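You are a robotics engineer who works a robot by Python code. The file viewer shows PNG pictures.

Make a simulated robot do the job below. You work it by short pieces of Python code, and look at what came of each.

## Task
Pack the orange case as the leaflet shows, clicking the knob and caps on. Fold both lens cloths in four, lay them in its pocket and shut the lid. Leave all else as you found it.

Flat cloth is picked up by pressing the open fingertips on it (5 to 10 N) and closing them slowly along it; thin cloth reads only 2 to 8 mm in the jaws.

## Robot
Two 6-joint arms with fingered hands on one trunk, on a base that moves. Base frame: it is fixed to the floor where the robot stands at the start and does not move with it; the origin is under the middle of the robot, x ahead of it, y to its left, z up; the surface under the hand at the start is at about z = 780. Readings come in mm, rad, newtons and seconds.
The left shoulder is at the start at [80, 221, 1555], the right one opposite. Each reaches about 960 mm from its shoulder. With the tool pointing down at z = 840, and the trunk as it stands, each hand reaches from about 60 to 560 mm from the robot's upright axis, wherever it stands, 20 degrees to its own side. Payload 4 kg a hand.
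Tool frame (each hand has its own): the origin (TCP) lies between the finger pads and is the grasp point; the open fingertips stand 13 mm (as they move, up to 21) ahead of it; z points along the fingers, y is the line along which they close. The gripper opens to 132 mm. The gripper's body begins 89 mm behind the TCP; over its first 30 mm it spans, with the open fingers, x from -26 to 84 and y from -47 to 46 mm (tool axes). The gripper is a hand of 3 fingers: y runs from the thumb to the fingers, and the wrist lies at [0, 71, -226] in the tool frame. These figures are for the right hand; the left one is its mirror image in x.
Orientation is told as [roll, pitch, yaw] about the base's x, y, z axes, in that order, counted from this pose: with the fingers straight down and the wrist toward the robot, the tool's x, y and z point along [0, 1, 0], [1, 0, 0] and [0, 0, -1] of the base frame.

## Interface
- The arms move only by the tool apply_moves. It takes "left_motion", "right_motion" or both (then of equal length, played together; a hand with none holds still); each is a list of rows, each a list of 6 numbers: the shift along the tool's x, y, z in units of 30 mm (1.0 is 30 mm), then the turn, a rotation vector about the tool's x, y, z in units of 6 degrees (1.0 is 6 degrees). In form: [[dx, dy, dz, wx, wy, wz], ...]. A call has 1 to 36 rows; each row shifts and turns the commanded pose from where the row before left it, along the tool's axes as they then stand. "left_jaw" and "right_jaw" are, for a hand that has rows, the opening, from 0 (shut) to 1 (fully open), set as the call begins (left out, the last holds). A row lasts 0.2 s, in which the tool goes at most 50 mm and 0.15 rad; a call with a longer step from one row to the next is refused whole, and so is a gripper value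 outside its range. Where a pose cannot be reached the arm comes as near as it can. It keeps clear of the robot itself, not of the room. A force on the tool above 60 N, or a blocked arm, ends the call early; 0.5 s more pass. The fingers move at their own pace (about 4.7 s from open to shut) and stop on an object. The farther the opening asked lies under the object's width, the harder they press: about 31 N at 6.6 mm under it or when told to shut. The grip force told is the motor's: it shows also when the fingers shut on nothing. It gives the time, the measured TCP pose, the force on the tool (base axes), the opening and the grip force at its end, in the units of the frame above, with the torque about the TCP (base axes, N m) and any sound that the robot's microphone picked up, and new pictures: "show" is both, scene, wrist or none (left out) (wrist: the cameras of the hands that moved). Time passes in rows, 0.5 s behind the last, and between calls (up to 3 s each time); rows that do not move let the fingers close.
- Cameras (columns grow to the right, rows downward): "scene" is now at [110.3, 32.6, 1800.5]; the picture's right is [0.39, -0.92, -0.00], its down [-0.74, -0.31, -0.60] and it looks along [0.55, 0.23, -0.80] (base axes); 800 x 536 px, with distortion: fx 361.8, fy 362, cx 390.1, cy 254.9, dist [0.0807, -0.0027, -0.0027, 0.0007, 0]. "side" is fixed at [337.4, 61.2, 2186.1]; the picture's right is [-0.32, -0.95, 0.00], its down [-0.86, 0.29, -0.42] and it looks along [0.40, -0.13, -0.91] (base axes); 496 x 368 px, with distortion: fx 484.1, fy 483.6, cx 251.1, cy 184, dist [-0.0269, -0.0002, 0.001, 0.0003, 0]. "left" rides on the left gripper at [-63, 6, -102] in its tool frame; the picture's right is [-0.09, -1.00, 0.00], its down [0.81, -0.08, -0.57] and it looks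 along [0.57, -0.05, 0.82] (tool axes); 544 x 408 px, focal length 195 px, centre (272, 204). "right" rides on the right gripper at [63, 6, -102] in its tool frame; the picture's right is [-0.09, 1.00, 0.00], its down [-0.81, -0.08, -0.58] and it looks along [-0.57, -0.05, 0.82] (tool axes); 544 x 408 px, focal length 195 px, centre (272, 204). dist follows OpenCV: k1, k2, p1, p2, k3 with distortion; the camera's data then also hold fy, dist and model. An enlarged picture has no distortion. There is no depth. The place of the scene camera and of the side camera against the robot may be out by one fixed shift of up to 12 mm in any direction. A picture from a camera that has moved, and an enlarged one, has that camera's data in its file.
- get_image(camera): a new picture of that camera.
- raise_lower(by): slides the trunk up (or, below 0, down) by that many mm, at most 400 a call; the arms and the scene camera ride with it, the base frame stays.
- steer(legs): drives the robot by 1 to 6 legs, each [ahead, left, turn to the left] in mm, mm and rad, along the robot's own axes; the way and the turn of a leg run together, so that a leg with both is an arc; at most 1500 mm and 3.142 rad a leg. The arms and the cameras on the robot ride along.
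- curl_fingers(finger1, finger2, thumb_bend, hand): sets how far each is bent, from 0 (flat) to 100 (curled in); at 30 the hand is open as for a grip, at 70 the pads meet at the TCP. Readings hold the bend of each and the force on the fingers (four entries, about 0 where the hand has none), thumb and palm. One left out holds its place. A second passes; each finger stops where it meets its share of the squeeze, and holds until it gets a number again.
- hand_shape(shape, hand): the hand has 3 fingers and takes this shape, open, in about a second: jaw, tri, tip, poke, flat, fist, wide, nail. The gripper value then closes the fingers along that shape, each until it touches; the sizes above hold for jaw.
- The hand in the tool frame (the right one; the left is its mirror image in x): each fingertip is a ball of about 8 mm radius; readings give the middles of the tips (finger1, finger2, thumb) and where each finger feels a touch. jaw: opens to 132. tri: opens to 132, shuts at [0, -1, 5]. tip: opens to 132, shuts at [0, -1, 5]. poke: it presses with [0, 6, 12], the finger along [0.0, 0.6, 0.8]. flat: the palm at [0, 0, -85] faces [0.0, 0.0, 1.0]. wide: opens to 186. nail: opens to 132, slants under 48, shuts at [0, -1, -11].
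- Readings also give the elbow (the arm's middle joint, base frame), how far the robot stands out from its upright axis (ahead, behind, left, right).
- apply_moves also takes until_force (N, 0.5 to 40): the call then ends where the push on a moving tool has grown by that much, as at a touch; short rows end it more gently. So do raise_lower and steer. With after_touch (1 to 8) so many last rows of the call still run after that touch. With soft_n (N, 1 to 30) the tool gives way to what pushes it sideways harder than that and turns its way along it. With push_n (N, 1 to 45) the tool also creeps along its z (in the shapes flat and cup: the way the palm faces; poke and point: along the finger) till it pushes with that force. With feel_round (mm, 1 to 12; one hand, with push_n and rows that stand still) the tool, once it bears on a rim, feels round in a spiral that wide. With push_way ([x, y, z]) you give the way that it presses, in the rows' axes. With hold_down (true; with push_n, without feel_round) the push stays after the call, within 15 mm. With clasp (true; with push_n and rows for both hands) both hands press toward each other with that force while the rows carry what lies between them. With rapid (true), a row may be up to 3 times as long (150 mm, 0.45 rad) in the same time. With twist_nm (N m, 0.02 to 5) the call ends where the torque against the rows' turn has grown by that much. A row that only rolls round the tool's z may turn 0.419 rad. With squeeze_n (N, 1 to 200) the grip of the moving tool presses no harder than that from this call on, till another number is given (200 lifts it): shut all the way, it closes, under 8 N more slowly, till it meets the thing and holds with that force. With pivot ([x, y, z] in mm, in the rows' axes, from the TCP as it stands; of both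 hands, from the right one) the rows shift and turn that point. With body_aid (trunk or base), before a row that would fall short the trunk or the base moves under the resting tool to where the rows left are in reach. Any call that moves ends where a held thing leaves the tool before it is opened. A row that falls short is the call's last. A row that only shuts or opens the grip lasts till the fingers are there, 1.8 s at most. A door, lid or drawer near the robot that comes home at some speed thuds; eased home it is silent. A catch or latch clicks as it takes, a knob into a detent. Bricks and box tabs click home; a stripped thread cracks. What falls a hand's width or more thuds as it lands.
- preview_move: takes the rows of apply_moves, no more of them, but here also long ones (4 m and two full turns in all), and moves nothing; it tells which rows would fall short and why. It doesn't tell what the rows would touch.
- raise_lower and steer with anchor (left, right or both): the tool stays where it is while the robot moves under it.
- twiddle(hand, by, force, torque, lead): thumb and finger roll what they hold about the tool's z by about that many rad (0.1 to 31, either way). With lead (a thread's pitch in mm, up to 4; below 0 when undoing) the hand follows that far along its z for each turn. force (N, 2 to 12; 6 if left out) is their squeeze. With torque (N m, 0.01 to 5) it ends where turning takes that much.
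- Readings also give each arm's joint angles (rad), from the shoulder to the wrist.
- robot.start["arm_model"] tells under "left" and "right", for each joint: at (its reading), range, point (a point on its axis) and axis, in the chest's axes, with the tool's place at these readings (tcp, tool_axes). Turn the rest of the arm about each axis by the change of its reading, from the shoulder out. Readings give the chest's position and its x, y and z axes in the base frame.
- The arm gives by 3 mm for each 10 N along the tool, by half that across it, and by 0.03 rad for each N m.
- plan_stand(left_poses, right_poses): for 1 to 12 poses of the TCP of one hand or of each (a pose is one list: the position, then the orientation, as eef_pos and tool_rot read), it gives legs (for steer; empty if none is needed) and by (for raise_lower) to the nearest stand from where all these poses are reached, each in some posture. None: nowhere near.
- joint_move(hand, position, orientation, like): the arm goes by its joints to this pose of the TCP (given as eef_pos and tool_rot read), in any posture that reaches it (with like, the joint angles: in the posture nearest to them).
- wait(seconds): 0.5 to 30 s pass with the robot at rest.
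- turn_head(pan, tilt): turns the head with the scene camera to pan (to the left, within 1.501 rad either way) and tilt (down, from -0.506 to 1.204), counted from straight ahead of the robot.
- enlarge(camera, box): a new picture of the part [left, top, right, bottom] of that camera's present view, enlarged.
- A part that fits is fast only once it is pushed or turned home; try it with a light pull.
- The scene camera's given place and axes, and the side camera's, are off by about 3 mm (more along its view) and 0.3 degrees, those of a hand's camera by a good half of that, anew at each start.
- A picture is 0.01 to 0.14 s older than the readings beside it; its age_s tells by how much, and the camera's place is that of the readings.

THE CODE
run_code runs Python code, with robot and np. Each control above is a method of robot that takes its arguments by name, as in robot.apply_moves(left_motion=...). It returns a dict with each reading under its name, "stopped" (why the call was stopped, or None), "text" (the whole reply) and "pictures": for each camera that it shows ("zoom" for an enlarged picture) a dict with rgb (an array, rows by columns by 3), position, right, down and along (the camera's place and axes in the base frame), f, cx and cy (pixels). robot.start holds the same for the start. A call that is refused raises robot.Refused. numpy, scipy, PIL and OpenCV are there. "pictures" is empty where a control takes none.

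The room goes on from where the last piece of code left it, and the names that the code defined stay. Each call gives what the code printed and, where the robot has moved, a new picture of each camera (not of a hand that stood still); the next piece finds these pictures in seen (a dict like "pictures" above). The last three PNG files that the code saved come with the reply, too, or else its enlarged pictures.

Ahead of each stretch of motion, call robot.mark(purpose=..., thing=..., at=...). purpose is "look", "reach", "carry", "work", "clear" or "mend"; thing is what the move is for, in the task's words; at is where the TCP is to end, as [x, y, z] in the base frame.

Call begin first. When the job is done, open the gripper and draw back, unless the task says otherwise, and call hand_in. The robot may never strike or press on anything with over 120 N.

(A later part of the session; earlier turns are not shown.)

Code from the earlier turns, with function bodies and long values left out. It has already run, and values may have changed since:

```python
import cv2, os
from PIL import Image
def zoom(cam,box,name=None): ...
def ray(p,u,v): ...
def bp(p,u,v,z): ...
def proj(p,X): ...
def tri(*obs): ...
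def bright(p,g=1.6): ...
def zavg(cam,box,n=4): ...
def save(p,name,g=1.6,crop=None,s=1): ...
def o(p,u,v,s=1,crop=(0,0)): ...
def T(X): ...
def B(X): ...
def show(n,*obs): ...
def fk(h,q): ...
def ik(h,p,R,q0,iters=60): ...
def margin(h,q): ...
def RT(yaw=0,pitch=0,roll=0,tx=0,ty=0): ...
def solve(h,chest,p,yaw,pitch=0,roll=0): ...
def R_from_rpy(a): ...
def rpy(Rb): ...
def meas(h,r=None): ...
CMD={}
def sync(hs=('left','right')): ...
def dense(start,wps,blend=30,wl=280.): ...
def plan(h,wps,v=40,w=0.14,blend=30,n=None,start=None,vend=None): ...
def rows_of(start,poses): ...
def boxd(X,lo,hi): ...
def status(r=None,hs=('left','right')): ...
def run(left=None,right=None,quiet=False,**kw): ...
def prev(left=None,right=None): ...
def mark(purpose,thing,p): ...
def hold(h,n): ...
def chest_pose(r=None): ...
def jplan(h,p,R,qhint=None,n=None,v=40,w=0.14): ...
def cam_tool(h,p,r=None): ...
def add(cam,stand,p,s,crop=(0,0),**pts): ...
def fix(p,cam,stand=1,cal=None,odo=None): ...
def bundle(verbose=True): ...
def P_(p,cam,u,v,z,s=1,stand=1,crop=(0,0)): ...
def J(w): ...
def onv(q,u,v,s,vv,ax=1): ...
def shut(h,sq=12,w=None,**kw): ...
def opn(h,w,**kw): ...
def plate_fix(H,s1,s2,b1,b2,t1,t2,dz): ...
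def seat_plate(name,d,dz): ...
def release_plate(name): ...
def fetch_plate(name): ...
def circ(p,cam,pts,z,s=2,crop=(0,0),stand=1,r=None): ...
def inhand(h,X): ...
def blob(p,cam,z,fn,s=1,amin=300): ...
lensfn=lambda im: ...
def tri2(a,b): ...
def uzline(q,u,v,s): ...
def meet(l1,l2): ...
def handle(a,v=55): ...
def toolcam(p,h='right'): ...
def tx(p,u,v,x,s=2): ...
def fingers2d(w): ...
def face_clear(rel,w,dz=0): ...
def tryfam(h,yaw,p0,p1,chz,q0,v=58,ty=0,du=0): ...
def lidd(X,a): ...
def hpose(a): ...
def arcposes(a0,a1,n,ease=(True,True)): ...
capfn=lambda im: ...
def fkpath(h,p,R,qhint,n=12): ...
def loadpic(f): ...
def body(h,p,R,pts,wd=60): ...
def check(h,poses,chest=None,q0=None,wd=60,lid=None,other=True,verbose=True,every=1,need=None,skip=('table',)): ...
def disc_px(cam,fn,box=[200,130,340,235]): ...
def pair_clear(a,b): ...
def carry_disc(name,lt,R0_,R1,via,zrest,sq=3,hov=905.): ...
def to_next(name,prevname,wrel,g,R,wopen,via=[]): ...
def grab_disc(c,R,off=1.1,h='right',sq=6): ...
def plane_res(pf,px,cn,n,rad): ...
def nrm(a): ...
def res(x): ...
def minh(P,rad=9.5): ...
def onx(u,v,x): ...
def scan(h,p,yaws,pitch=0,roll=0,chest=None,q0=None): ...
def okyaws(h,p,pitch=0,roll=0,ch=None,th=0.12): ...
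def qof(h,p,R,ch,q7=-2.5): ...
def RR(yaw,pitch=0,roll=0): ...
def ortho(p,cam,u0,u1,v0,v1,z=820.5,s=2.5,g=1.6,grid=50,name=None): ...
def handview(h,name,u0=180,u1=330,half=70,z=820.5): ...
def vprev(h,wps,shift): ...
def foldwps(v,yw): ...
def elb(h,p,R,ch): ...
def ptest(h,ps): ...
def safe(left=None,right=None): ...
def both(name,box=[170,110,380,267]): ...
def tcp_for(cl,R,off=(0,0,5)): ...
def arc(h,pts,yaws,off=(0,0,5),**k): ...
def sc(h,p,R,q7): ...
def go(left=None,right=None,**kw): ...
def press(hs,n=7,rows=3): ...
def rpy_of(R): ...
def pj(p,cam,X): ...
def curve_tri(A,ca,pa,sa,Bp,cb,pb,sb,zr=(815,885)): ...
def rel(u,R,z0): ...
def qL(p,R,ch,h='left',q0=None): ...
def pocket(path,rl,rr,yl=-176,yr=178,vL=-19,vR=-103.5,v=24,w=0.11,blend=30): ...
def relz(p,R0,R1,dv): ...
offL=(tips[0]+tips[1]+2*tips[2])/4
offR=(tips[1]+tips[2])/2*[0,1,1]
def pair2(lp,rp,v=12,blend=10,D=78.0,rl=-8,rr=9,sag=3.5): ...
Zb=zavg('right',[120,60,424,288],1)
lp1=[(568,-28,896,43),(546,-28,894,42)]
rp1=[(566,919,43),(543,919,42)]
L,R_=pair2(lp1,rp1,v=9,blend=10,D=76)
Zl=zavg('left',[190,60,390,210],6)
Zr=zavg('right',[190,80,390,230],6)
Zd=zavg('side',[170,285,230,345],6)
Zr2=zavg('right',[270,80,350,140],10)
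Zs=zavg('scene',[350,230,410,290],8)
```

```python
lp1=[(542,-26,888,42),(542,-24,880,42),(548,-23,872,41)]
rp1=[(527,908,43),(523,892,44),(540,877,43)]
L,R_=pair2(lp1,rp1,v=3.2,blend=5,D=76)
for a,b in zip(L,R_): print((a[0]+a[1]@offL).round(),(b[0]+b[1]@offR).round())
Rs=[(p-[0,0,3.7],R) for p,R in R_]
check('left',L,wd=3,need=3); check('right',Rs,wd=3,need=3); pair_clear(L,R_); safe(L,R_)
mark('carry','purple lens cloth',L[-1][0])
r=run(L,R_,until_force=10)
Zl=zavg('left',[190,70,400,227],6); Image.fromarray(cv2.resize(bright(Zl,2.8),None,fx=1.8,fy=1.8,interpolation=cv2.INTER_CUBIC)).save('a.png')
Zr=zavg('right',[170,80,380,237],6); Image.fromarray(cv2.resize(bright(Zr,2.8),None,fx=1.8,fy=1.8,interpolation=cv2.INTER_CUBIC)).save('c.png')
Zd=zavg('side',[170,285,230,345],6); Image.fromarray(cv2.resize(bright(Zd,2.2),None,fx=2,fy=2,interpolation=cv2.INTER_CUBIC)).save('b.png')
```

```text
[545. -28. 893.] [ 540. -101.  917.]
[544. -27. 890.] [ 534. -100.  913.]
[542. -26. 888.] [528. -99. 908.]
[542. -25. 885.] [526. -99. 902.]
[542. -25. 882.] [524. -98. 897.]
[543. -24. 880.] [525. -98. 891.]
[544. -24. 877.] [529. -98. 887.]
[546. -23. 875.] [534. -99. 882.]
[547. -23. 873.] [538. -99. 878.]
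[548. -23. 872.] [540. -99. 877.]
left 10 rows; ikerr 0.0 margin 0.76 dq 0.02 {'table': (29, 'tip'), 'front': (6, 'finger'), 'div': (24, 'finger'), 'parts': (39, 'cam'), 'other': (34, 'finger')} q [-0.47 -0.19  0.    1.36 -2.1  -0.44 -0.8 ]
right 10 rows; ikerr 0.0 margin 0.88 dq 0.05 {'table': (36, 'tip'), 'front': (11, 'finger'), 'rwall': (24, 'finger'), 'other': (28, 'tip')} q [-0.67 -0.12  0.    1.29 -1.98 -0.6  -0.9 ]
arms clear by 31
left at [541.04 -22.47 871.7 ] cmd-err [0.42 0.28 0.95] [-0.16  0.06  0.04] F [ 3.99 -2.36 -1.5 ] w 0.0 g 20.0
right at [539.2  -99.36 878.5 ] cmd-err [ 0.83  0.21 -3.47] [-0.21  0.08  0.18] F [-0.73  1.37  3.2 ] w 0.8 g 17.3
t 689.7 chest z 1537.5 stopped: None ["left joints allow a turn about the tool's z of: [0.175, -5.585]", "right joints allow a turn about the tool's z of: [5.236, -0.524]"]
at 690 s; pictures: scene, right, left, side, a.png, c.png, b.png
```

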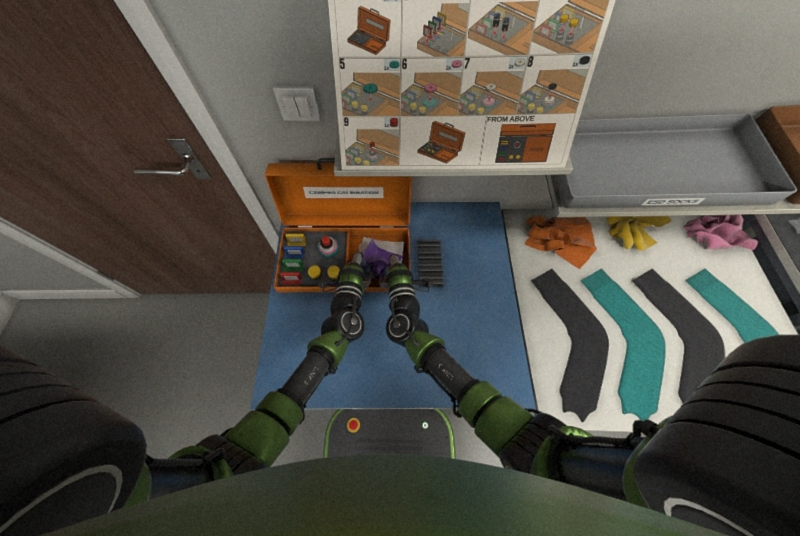

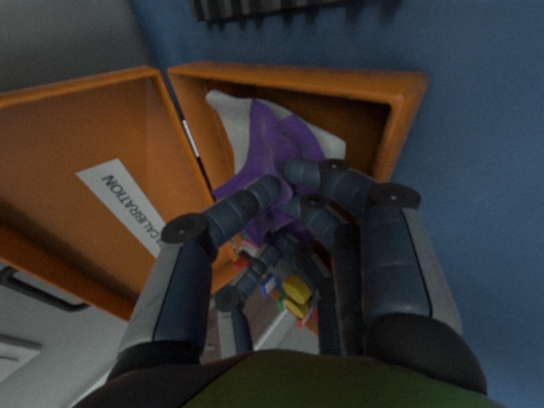

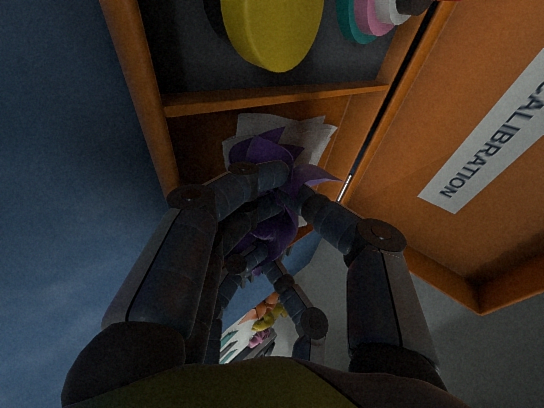

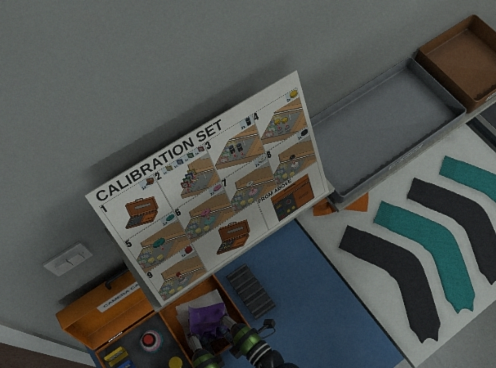

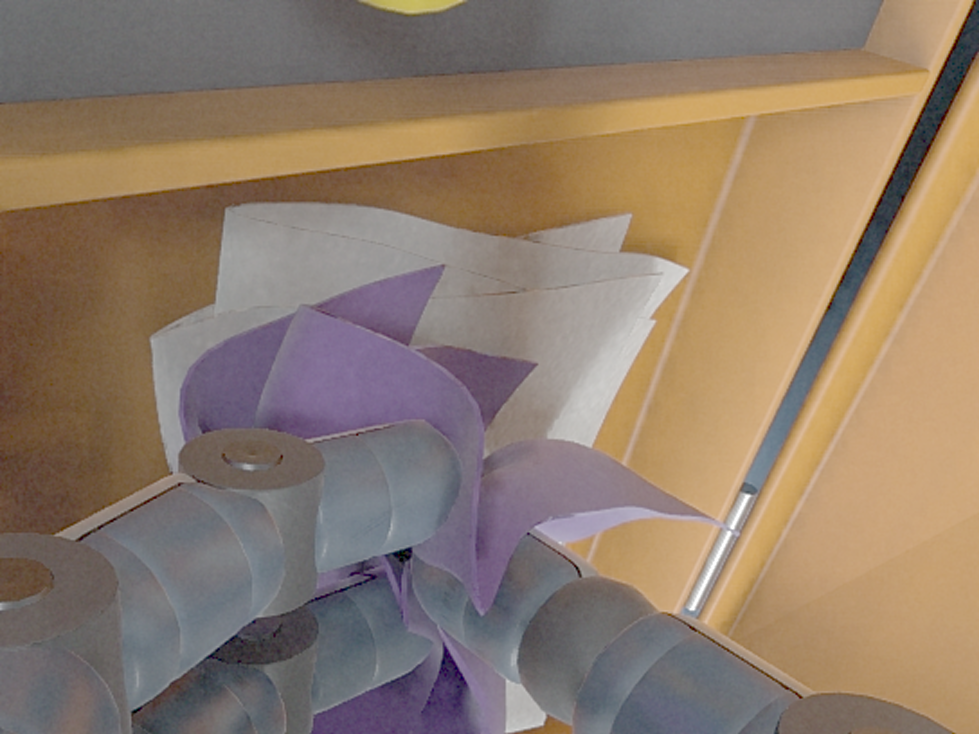

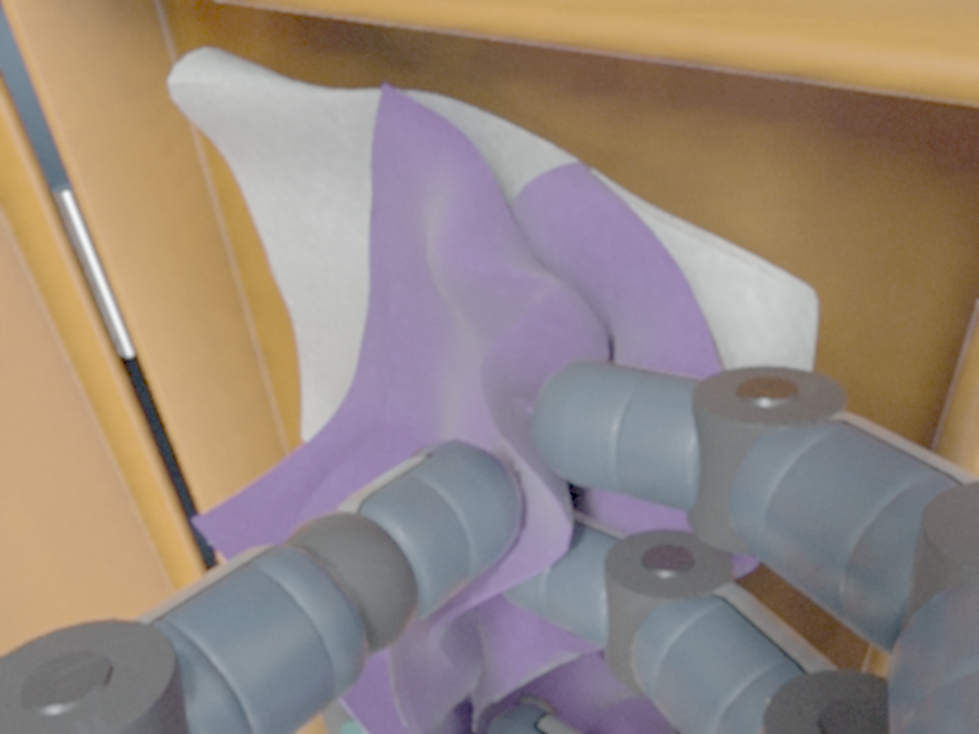

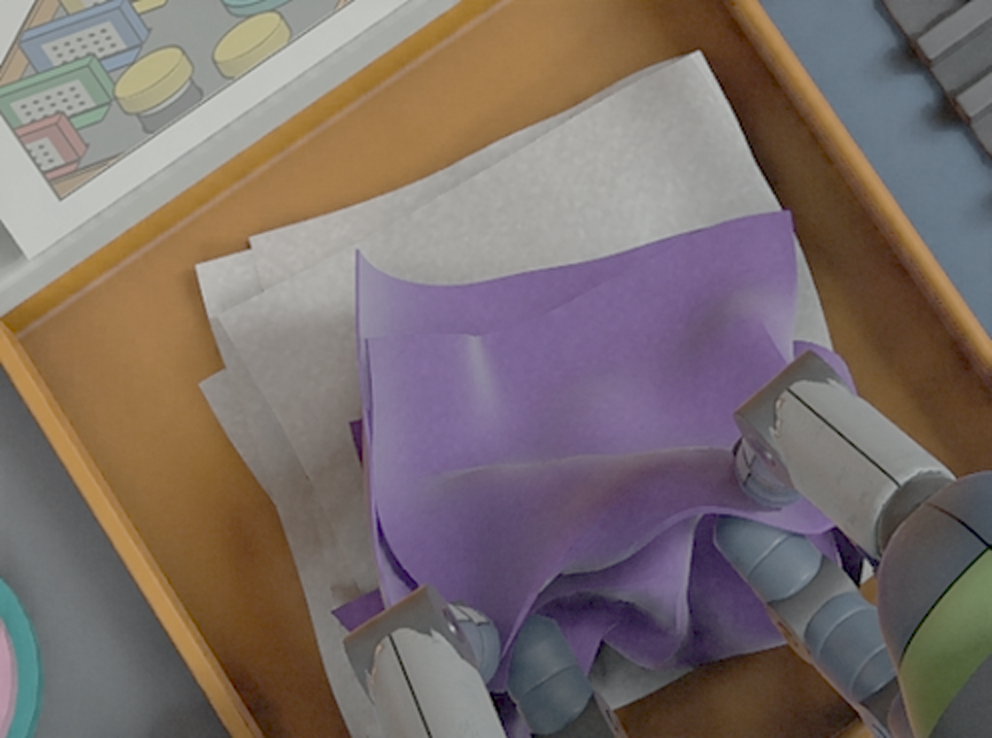

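```python
lp1=[(556,-23,905,41),(600,-24,942,40),(654,-24,944,39),(650,-24,930,39),(628,-24,913,40),(604,-23,902,41)]
rp1=[(550,912,41),(600,947,38),(672,943,35),(671,928,35),(638,925,35),(607,922,36)]
L,R_=pair2(lp1,rp1,v=12,blend=12,D=76)
for a,b in zip(L,R_): print((a[0]+a[1]@offL).round(),(b[0]+b[1]@offR).round())
Rs=[(p-[0,0,3.7],R) for p,R in R_]
check('left',L,wd=3,need=3); check('right',Rs,wd=3,need=3); pair_clear(L,R_); safe(L,R_)
mark('mend','purple lens cloth',L[-1][0])
r=run(L,R_)
def look3():
    global Zl,Zr,Zd
    Zl=zavg('left',[190,70,400,227],6); Image.fromarray(cv2.resize(bright(Zl,2.8),None,fx=1.8,fy=1.8,interpolation=cv2.INTER_CUBIC)).save('a.png')
    Zr=zavg('right',[170,80,380,237],6); Image.fromarray(cv2.resize(bright(Zr,2.8),None,fx=1.8,fy=1.8,interpolation=cv2.INTER_CUBIC)).save('c.png')
    Zd=zavg('side',[170,285,230,345],6); Image.fromarray(cv2.resize(bright(Zd,2.2),None,fx=2,fy=2,interpolation=cv2.INTER_CUBIC)).save('b.png')
look3()
```

```text
[549. -23. 878.] [542. -99. 883.]
[552. -23. 889.] [545. -99. 895.]
[555. -23. 900.] [549. -99. 907.]
[561. -23. 909.] [556. -99. 916.]
[570. -23. 917.] [566. -99. 923.]
[579. -24. 924.] [576. -99. 930.]
[587. -24. 931.] [ 586. -100.  937.]
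[596. -24. 939.] [ 596. -100.  944.]
[607. -24. 942.] [ 609. -100.  947.]
[618. -24. 943.] [624. -99. 946.]
[630. -24. 943.] [639. -99. 945.]
[641. -24. 944.] [655. -98. 944.]
[651. -24. 943.] [669. -97. 942.]
[651. -24. 934.] [671. -96. 933.]
[645. -24. 926.] [663. -97. 927.]
[635. -24. 919.] [649. -98. 926.]
[626. -24. 912.] [635. -98. 925.]
[615. -23. 907.] [621. -98. 923.]
[608. -23. 904.] [612. -97. 922.]
[604. -23. 902.] [607. -97. 922.]
left 20 rows; ikerr 0.0 margin 0.79 dq 0.13 {'table': (35, 'tip'), 'front': (12, 'finger'), 'div': (27, 'finger'), 'other': (34, 'wrist')} q [-0.39 -0.1   0.    1.37 -1.99 -0.33 -0.95]
right 20 rows; ikerr 0.0 margin 0.92 dq 0.1 {'front': (17, 'finger'), 'rwall': (27, 'finger'), 'lid': (37, 'finger'), 'other': (34, 'wrist')} q [-0.53 -0.01  0.    1.4  -1.4  -0.4  -1.52]
arms clear by 32
left at [596.96 -22.11 902.2 ] cmd-err [0.34 0.64 1.45] [-0.07  0.07  0.06] F [ 4.36 -2.16 -0.3 ] w 0.0 g 19.9
right at [607.61 -97.47 922.5 ] cmd-err [ 1.62  0.23 -4.63] [-0.42  0.42  0.07] F [-0.05  0.54  1.4 ] w 0.4 g 18.2
t 694.3 chest z 1537.5 stopped: None ["left joints allow a turn about the tool's z of: [0.175, -0.873]", "right joints allow a turn about the tool's z of: [5.585, -0.175]"]
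at 694 s; pictures: scene, right, left, side, a.png, c.png, b.png
```

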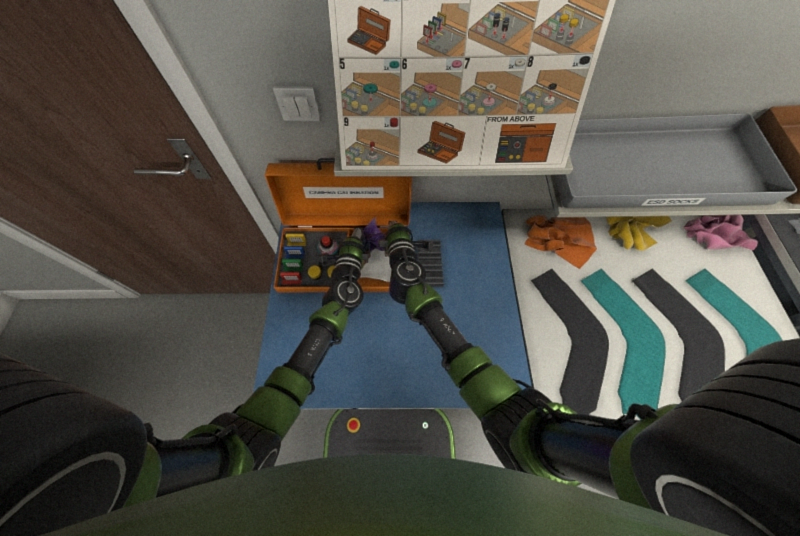

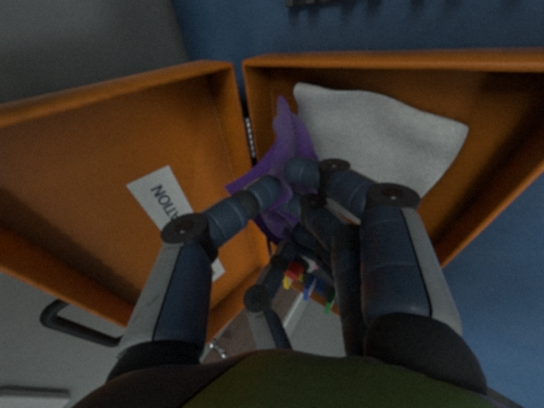

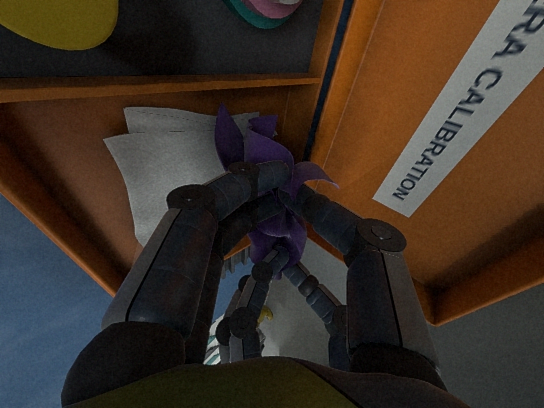

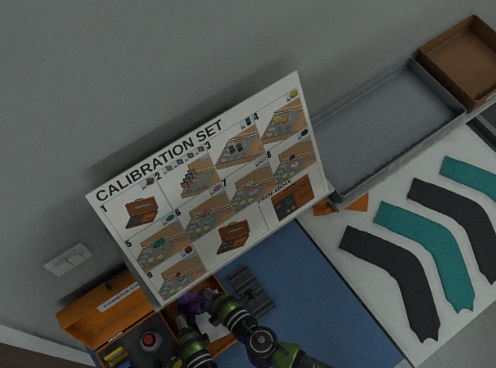

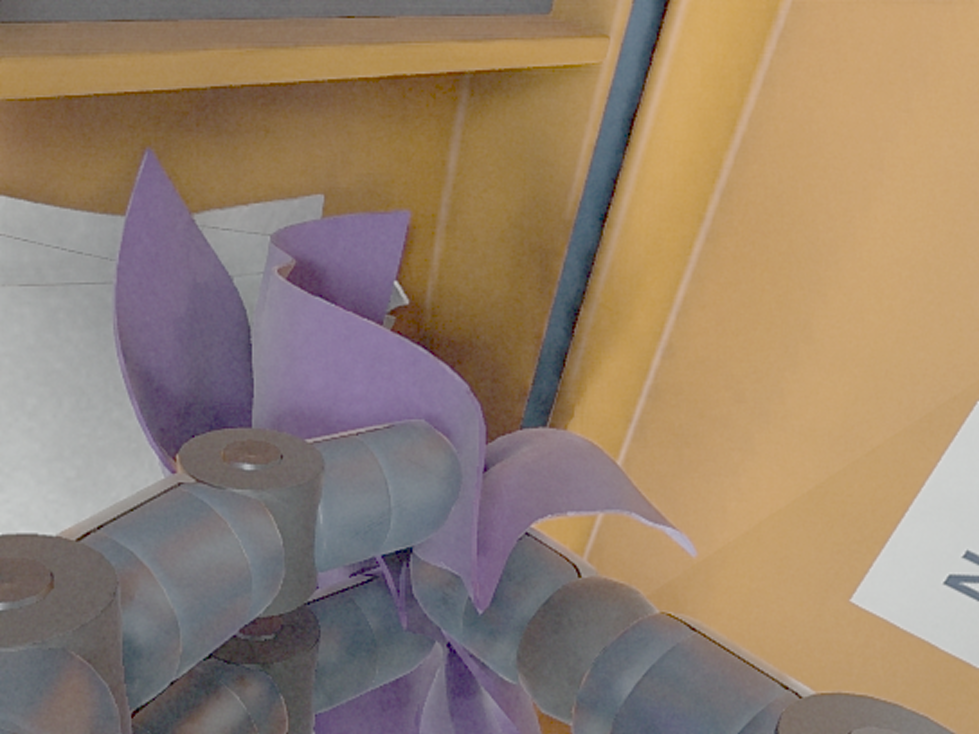

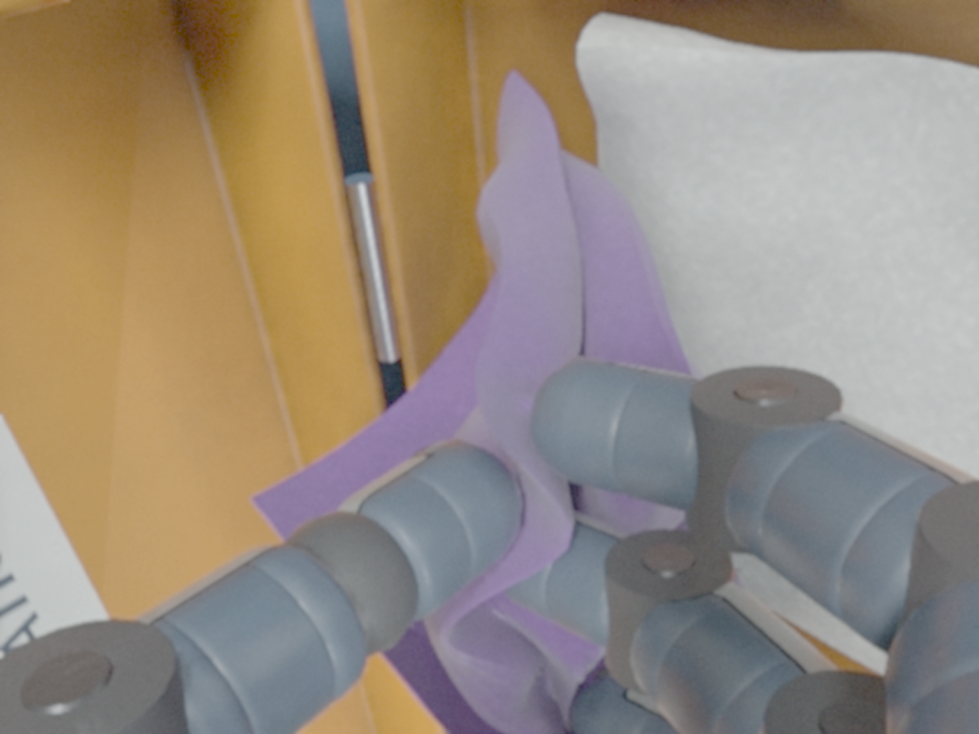

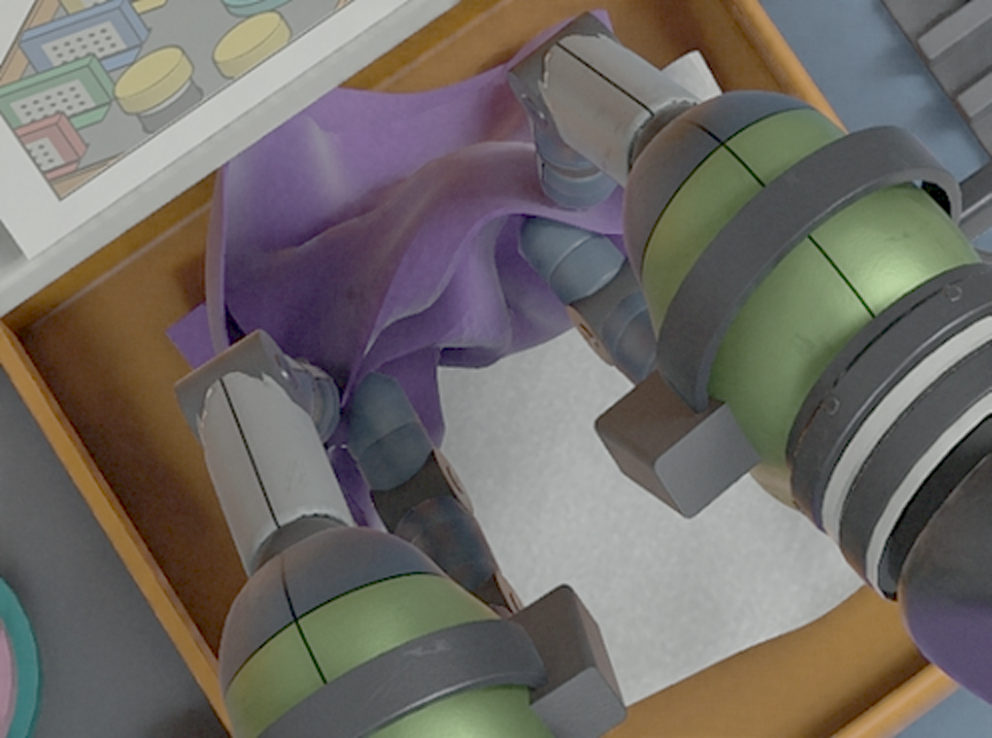

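```python
p,R=meas('left'); cl=p+R@offL; print(cl)
for z in (824,832,840):
    X=P_(Zl,'left',148,148,z,1.8); print(z,'top corner',X.round(),np.linalg.norm(X-cl).round(),'lower corner',P_(Zl,'left',410,211,z,1.8).round())
for z in (824,832,840): print(z,'near fold',P_(Zr,'right',563,152,z,1.8).round(),'far fold',P_(Zr,'right',513,70,z,1.8).round())
print('lower corner',tri2((Zl,'left',1,410,211,1.8),(Zd,'side',1,167,330,2)))
lp1=[(598,-25,890,43),(578,-26,881,42),(560,-26,872,39),(556,-26,870,38)]
rp1=[(594,914,38),(574,898,40),(560,880,40),(556,873,39)]
L,R_=pair2(lp1,rp1,v=6,blend=8,D=76)
for a,b in zip(L,R_): print((a[0]+a[1]@offL).round(),(b[0]+b[1]@offR).round())
Rs=[(p-[0,0,3.7],R) for p,R in R_]
check('left',L,wd=3); check('right',Rs,wd=3); pair_clear(L,R_)
```

```text
[604.35 -22.35 903.44]
824 top corner [608.   6. 824.] 84.0 lower corner [668. -11. 824.]
832 top corner [604.   8. 832.] 78.0 lower corner [660.  -8. 832.]
840 top corner [599.  11. 840.] 72.0 lower corner [653.  -4. 840.]
824 near fold [ 652. -107.  824.] far fold [ 663. -121.  824.]
832 near fold [ 647. -110.  832.] far fold [ 658. -124.  832.]
840 near fold [ 642. -113.  840.] far fold [ 652. -126.  840.]
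lower corner (array([650.05,  -3.18, 842.34]), [0.5, 0.5])
[603. -23. 899.] [604. -97. 920.]
[600. -24. 894.] [599. -98. 917.]
[597. -25. 890.] [594. -98. 914.]
[592. -25. 887.] [588. -99. 909.]
[587. -26. 885.] [ 583. -100.  905.]
[582. -26. 883.] [ 578. -100.  901.]
[577. -26. 880.] [ 573. -101.  897.]
[572. -26. 878.] [ 569. -101.  892.]
[567. -26. 875.] [ 565. -102.  887.]
[561. -26. 873.] [ 561. -102.  881.]
[558. -26. 871.] [ 558. -102.  876.]
[556. -26. 870.] [ 556. -102.  873.]
left 12 rows; ikerr 0.0 margin 0.69 dq 0.08 {'table': (27, 'tip'), 'front': (7, 'finger'), 'div': (27, 'finger'), 'parts': (35, 'cam'), 'other': (32, 'tip')} q [-0.46 -0.17  0.    1.37 -1.95 -0.39 -0.95]
right 12 rows; ikerr 0.0 margin 0.99 dq 0.08 {'table': (33, 'tip'), 'front': (11, 'finger'), 'rwall': (21, 'finger'), 'other': (34, 'tip')} q [-0.61 -0.09  0.    1.29 -1.86 -0.5  -1.02]
arms clear by 32
at 694 s; pictures: none, as the robot has not moved
```

```python
safe(L,R_)
mark('carry','purple lens cloth',L[-1][0])
r=run(L,R_,until_force=10)
look3()
```

```text
left at [549.03 -25.74 870.4 ] cmd-err [0.37 0.01 1.21] [-0.12  0.13  0.02] F [ 3.98 -2.04 -2.2 ] w 0.0 g 20.1
right at [ 556.25 -102.76  874.9 ] cmd-err [ 1.42 -0.07 -3.35] [-0.45  0.01  0.01] F [-0.23  0.28  3.  ] w 0.4 g 18.5
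t 697.8 chest z 1537.5 stopped: None ["left joints allow a turn about the tool's z of: [0.175, -5.585]", "right joints allow a turn about the tool's z of: [5.411, -0.349]"]
at 698 s; pictures: scene, right, left, side, a.png, c.png, b.png
```

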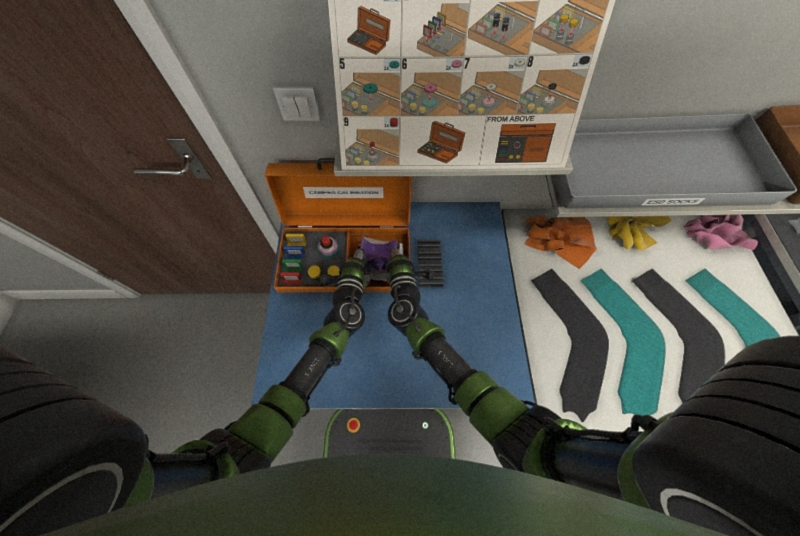

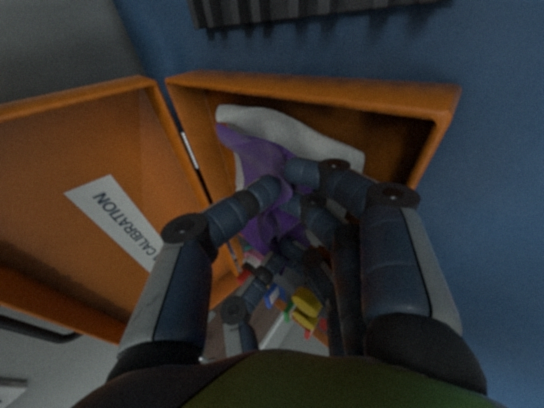

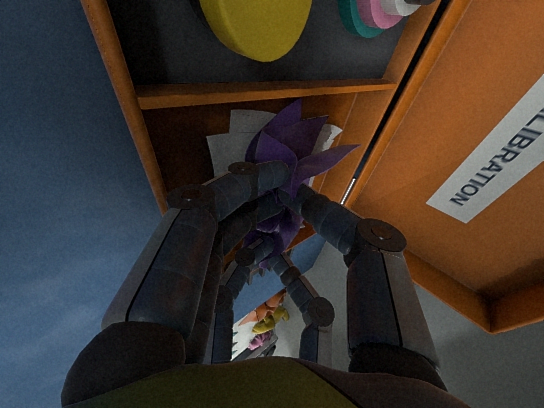

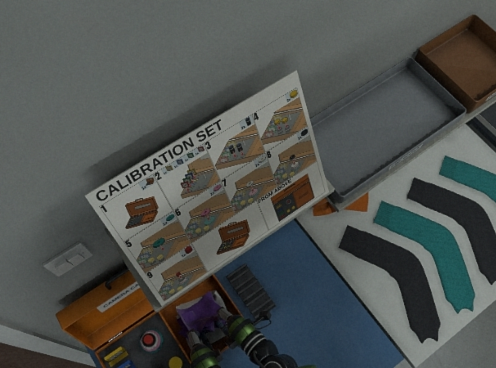

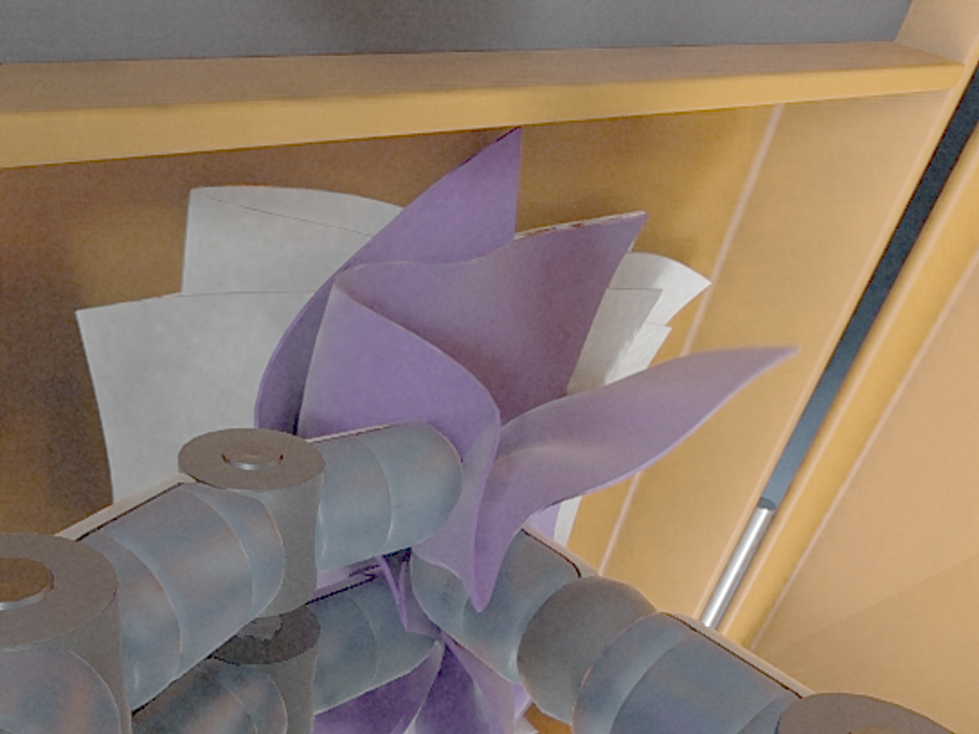

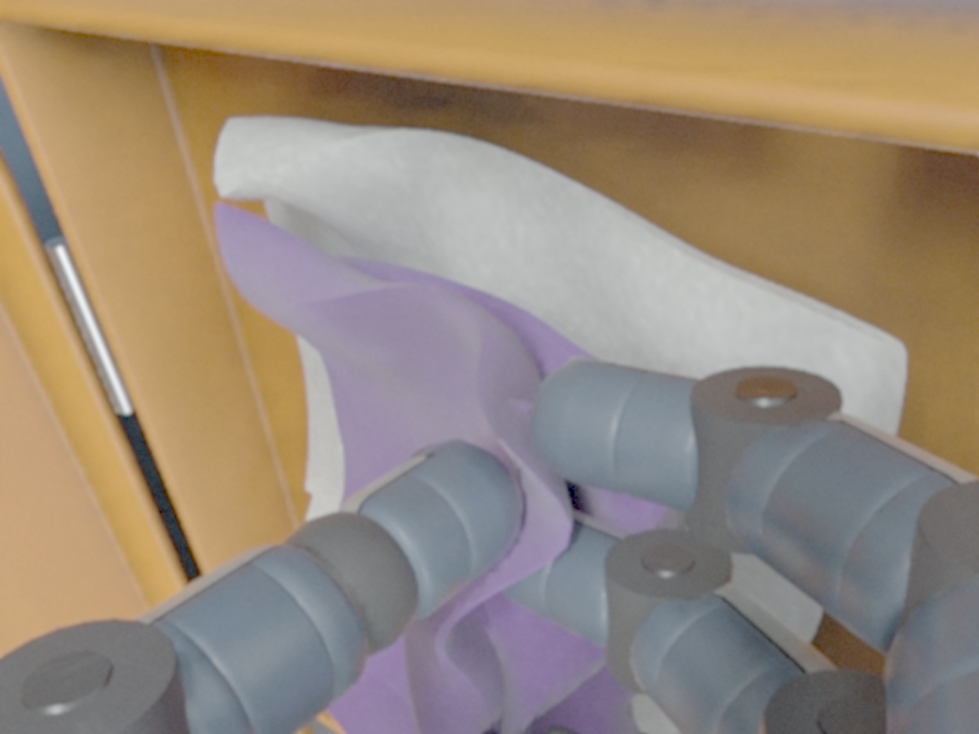

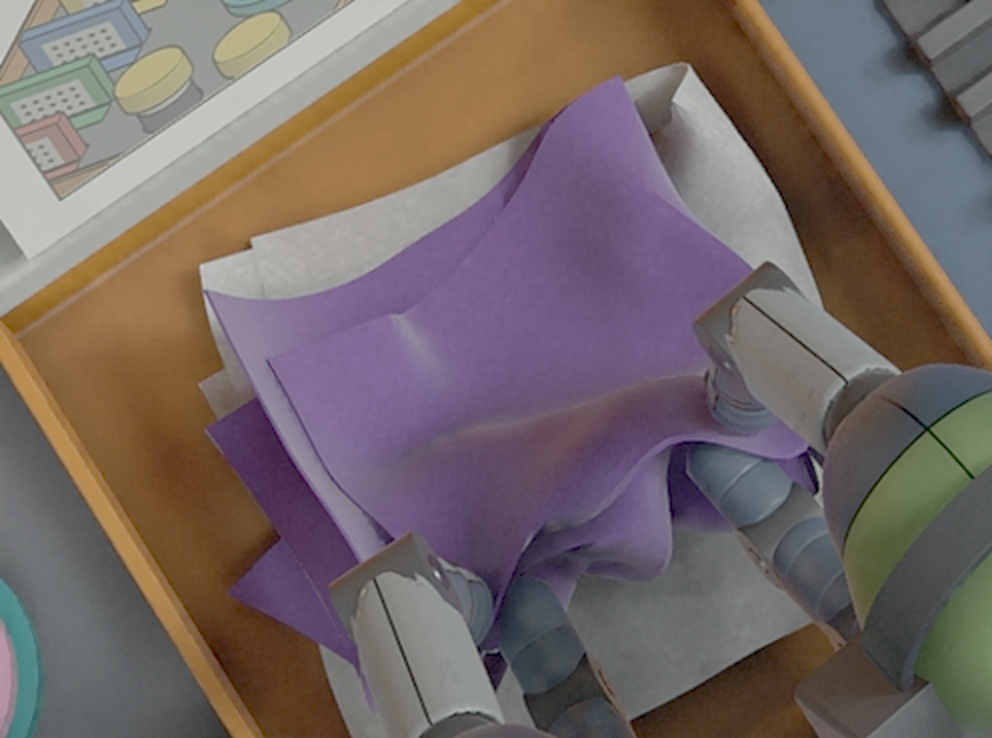

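```python
def rel2(h,R1,dv):
    p,R0=CMD[h]
    a=[(p+[-1.2*k,0,0.6*k],R0) for k in range(1,5)]
    return a+plan(h,[(p+[-18,0,9],R0),(p+[-34,dv*0.3,26],R1),(p+[-50,dv,66],R1)],v=12,blend=8,start=a[-1],n=9)
L=rel2('left',RT(-178,34,-8),14); R_=rel2('right',RT(180,34,9),-14)
Rs=[(p-[0,0,3.5],R) for p,R in R_]
check('left',L,wd=24,need=2); check('right',Rs,wd=24,need=2); pair_clear(L,R_); safe(L,R_)
mark('clear','purple lens cloth',L[-1][0])
r=run(L,R_,left_jaw=J(23),right_jaw=J(23))
look3()
```

```text
left 13 rows; ikerr 0.0 margin 0.8 dq 0.17 {'table': (21, 'tip'), 'front': (-1, 'finger'), 'div': (26, 'finger'), 'parts': (36, 'cam'), 'other': (33, 'tip')} q [-0.48 -0.36  0.    1.77 -1.23 -0.4  -1.68]
Traceback (most recent call last):
  File "code296", line 7, in <module>
    check('left',L,wd=24,need=2); check('right',Rs,wd=24,need=2); pair_clear(L,R_); safe(L,R_)
    ~~~~~^^^^^^^^^^^^^^^^^^^^^^^
  File "code71", line 18, in check
    if need is not None: assert ee<0.01 and mm>0.02 and all(v[0]>=need for k,v in best.items() if k not in skip),'clearance'
                                ^^^^^^^^^^^^^^^^^^^^^^^^^^^^^^^^^^^^^^^^^^^^^^^^^^^^^^^^^^^^^^^^^^^^^^^^^^^^^^^^
AssertionError: clearance
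at 698 s; pictures: none, as the robot has not moved
```

```python
def rel2(h,R1,dv):
    p,R0=CMD[h]
    a=[(p+[-1.2*k,0,0.8*k],R0) for k in range(1,5)]
    return a+plan(h,[(p+[-16,0,15],R0),(p+[-32,dv*0.3,32],R1),(p+[-48,dv,68],R1)],v=12,blend=8,start=a[-1],n=9)
L=rel2('left',RT(-178,36,-8),14); R_=rel2('right',RT(180,37,9),-14)
Rs=[(p-[0,0,3.5],R) for p,R in R_]
check('left',L,wd=24,need=2); check('right',Rs,wd=24,need=2); pair_clear(L,R_); safe(L,R_)
mark('clear','purple lens cloth',L[-1][0])
r=run(L,R_,left_jaw=J(23),right_jaw=J(23))
look3()
```

```text
left 13 rows; ikerr 0.0 margin 0.79 dq 0.11 {'table': (22, 'tip'), 'front': (5, 'finger'), 'div': (26, 'finger'), 'parts': (36, 'cam'), 'other': (33, 'tip')} q [-0.48 -0.36  0.    1.75 -1.36 -0.39 -1.56]
right 13 rows; ikerr 0.0 margin 0.87 dq 0.09 {'table': (27, 'tip'), 'front': (8, 'finger'), 'rwall': (19, 'finger'), 'other': (33, 'wrist')} q [-0.66 -0.27  0.    1.69 -1.39 -0.53 -1.52]
arms clear by 32
left at [500.32 -10.62 938.4 ] cmd-err [-0.34  1.13  1.21] [-0.16 -0.01  0.17] F [ 3.38  0.12 -2.2 ] w 25.2 g 0.0
right at [ 507.57 -117.13  943.1 ] cmd-err [ 0.74 -0.44 -3.15] [-0.46  0.33  0.03] F [-0.39 -0.61  2.6 ] w 26.0 g 0.1
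t 701.2 chest z 1537.5 stopped: None ["left joints allow a turn about the tool's z of: [0.175, -5.76]", "right joints allow a turn about the tool's z of: [5.411, -0.349]"]
at 701 s; pictures: scene, right, left, side, a.png, c.png, b.png
```

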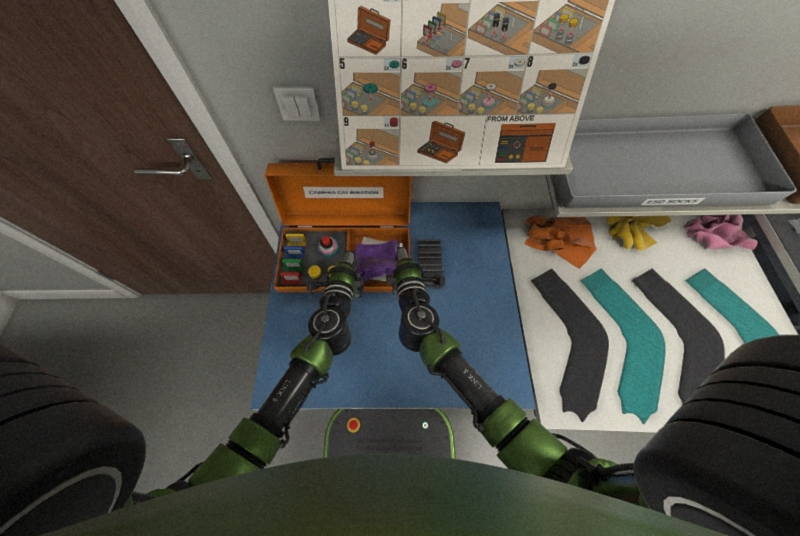

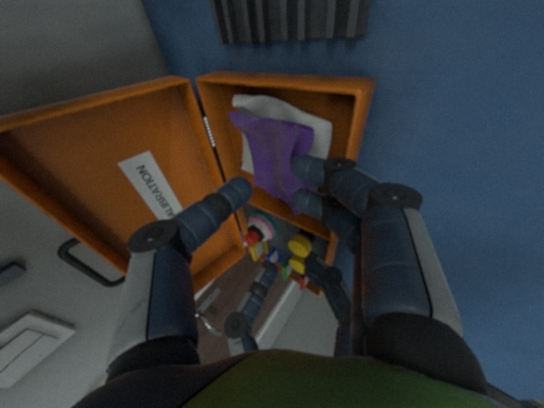

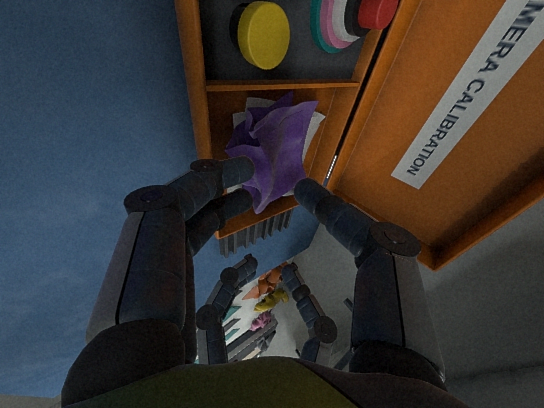

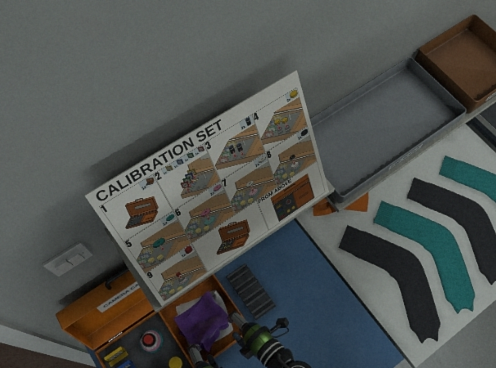

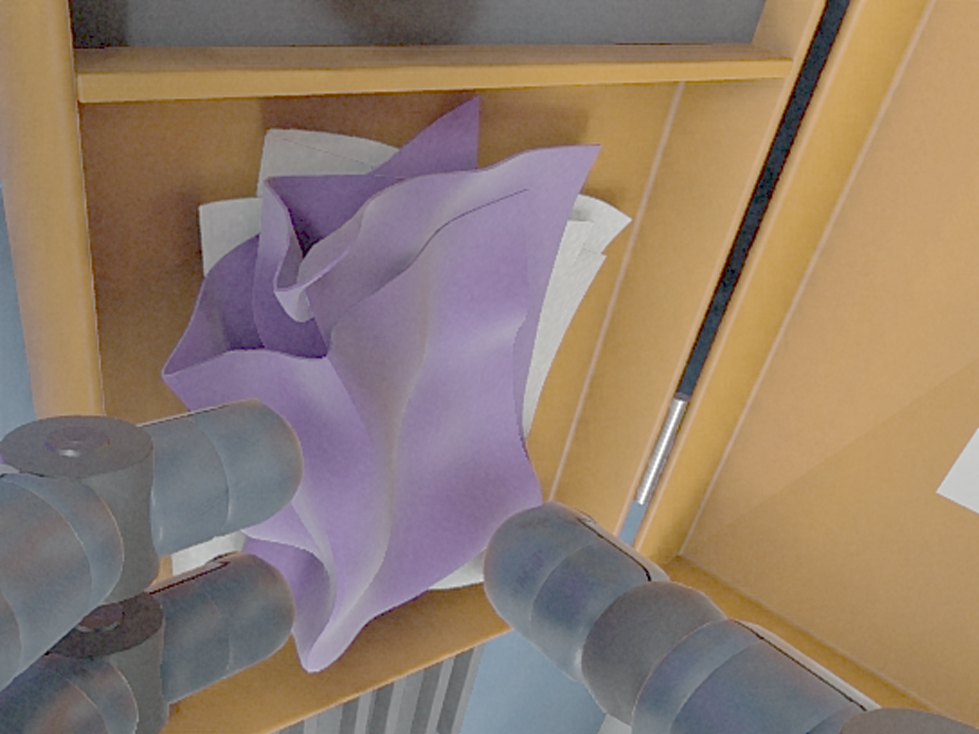

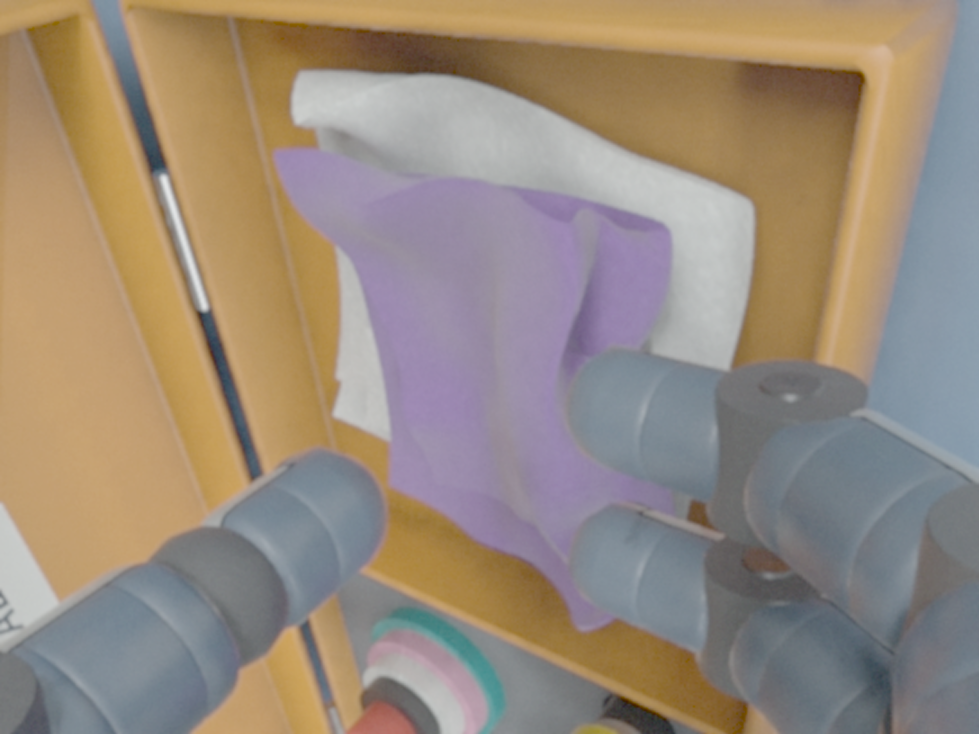

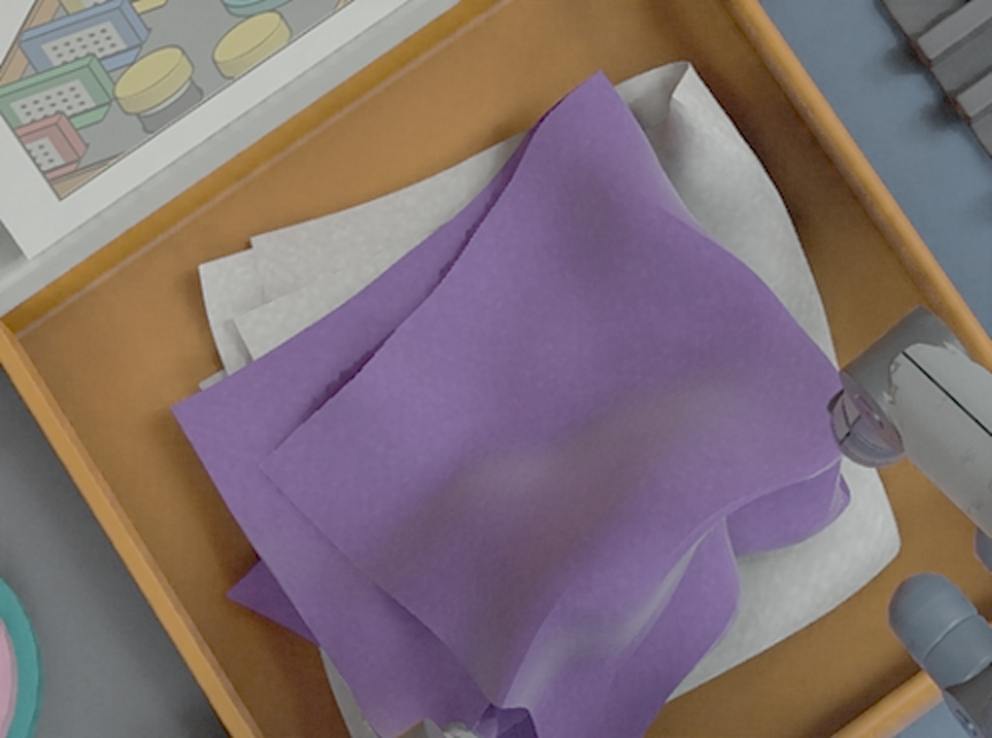

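```python
Zs=zavg('scene',[345,228,415,292],8); Image.fromarray(bright(Zs,2.2)).save('a.png')
Zd2=zavg('side',[175,295,235,355],8); Image.fromarray(cv2.resize(bright(Zd2,2.4),None,fx=2,fy=2,interpolation=cv2.INTER_CUBIC)).save('b.png')
Zr2=zavg('right',[240,100,350,220],8); Image.fromarray(cv2.resize(bright(Zr2,2.8),None,fx=1.8,fy=1.8,interpolation=cv2.INTER_CUBIC)).save('c.png')
```

```text
at 701 s; pictures: a.png, b.png, c.png
```

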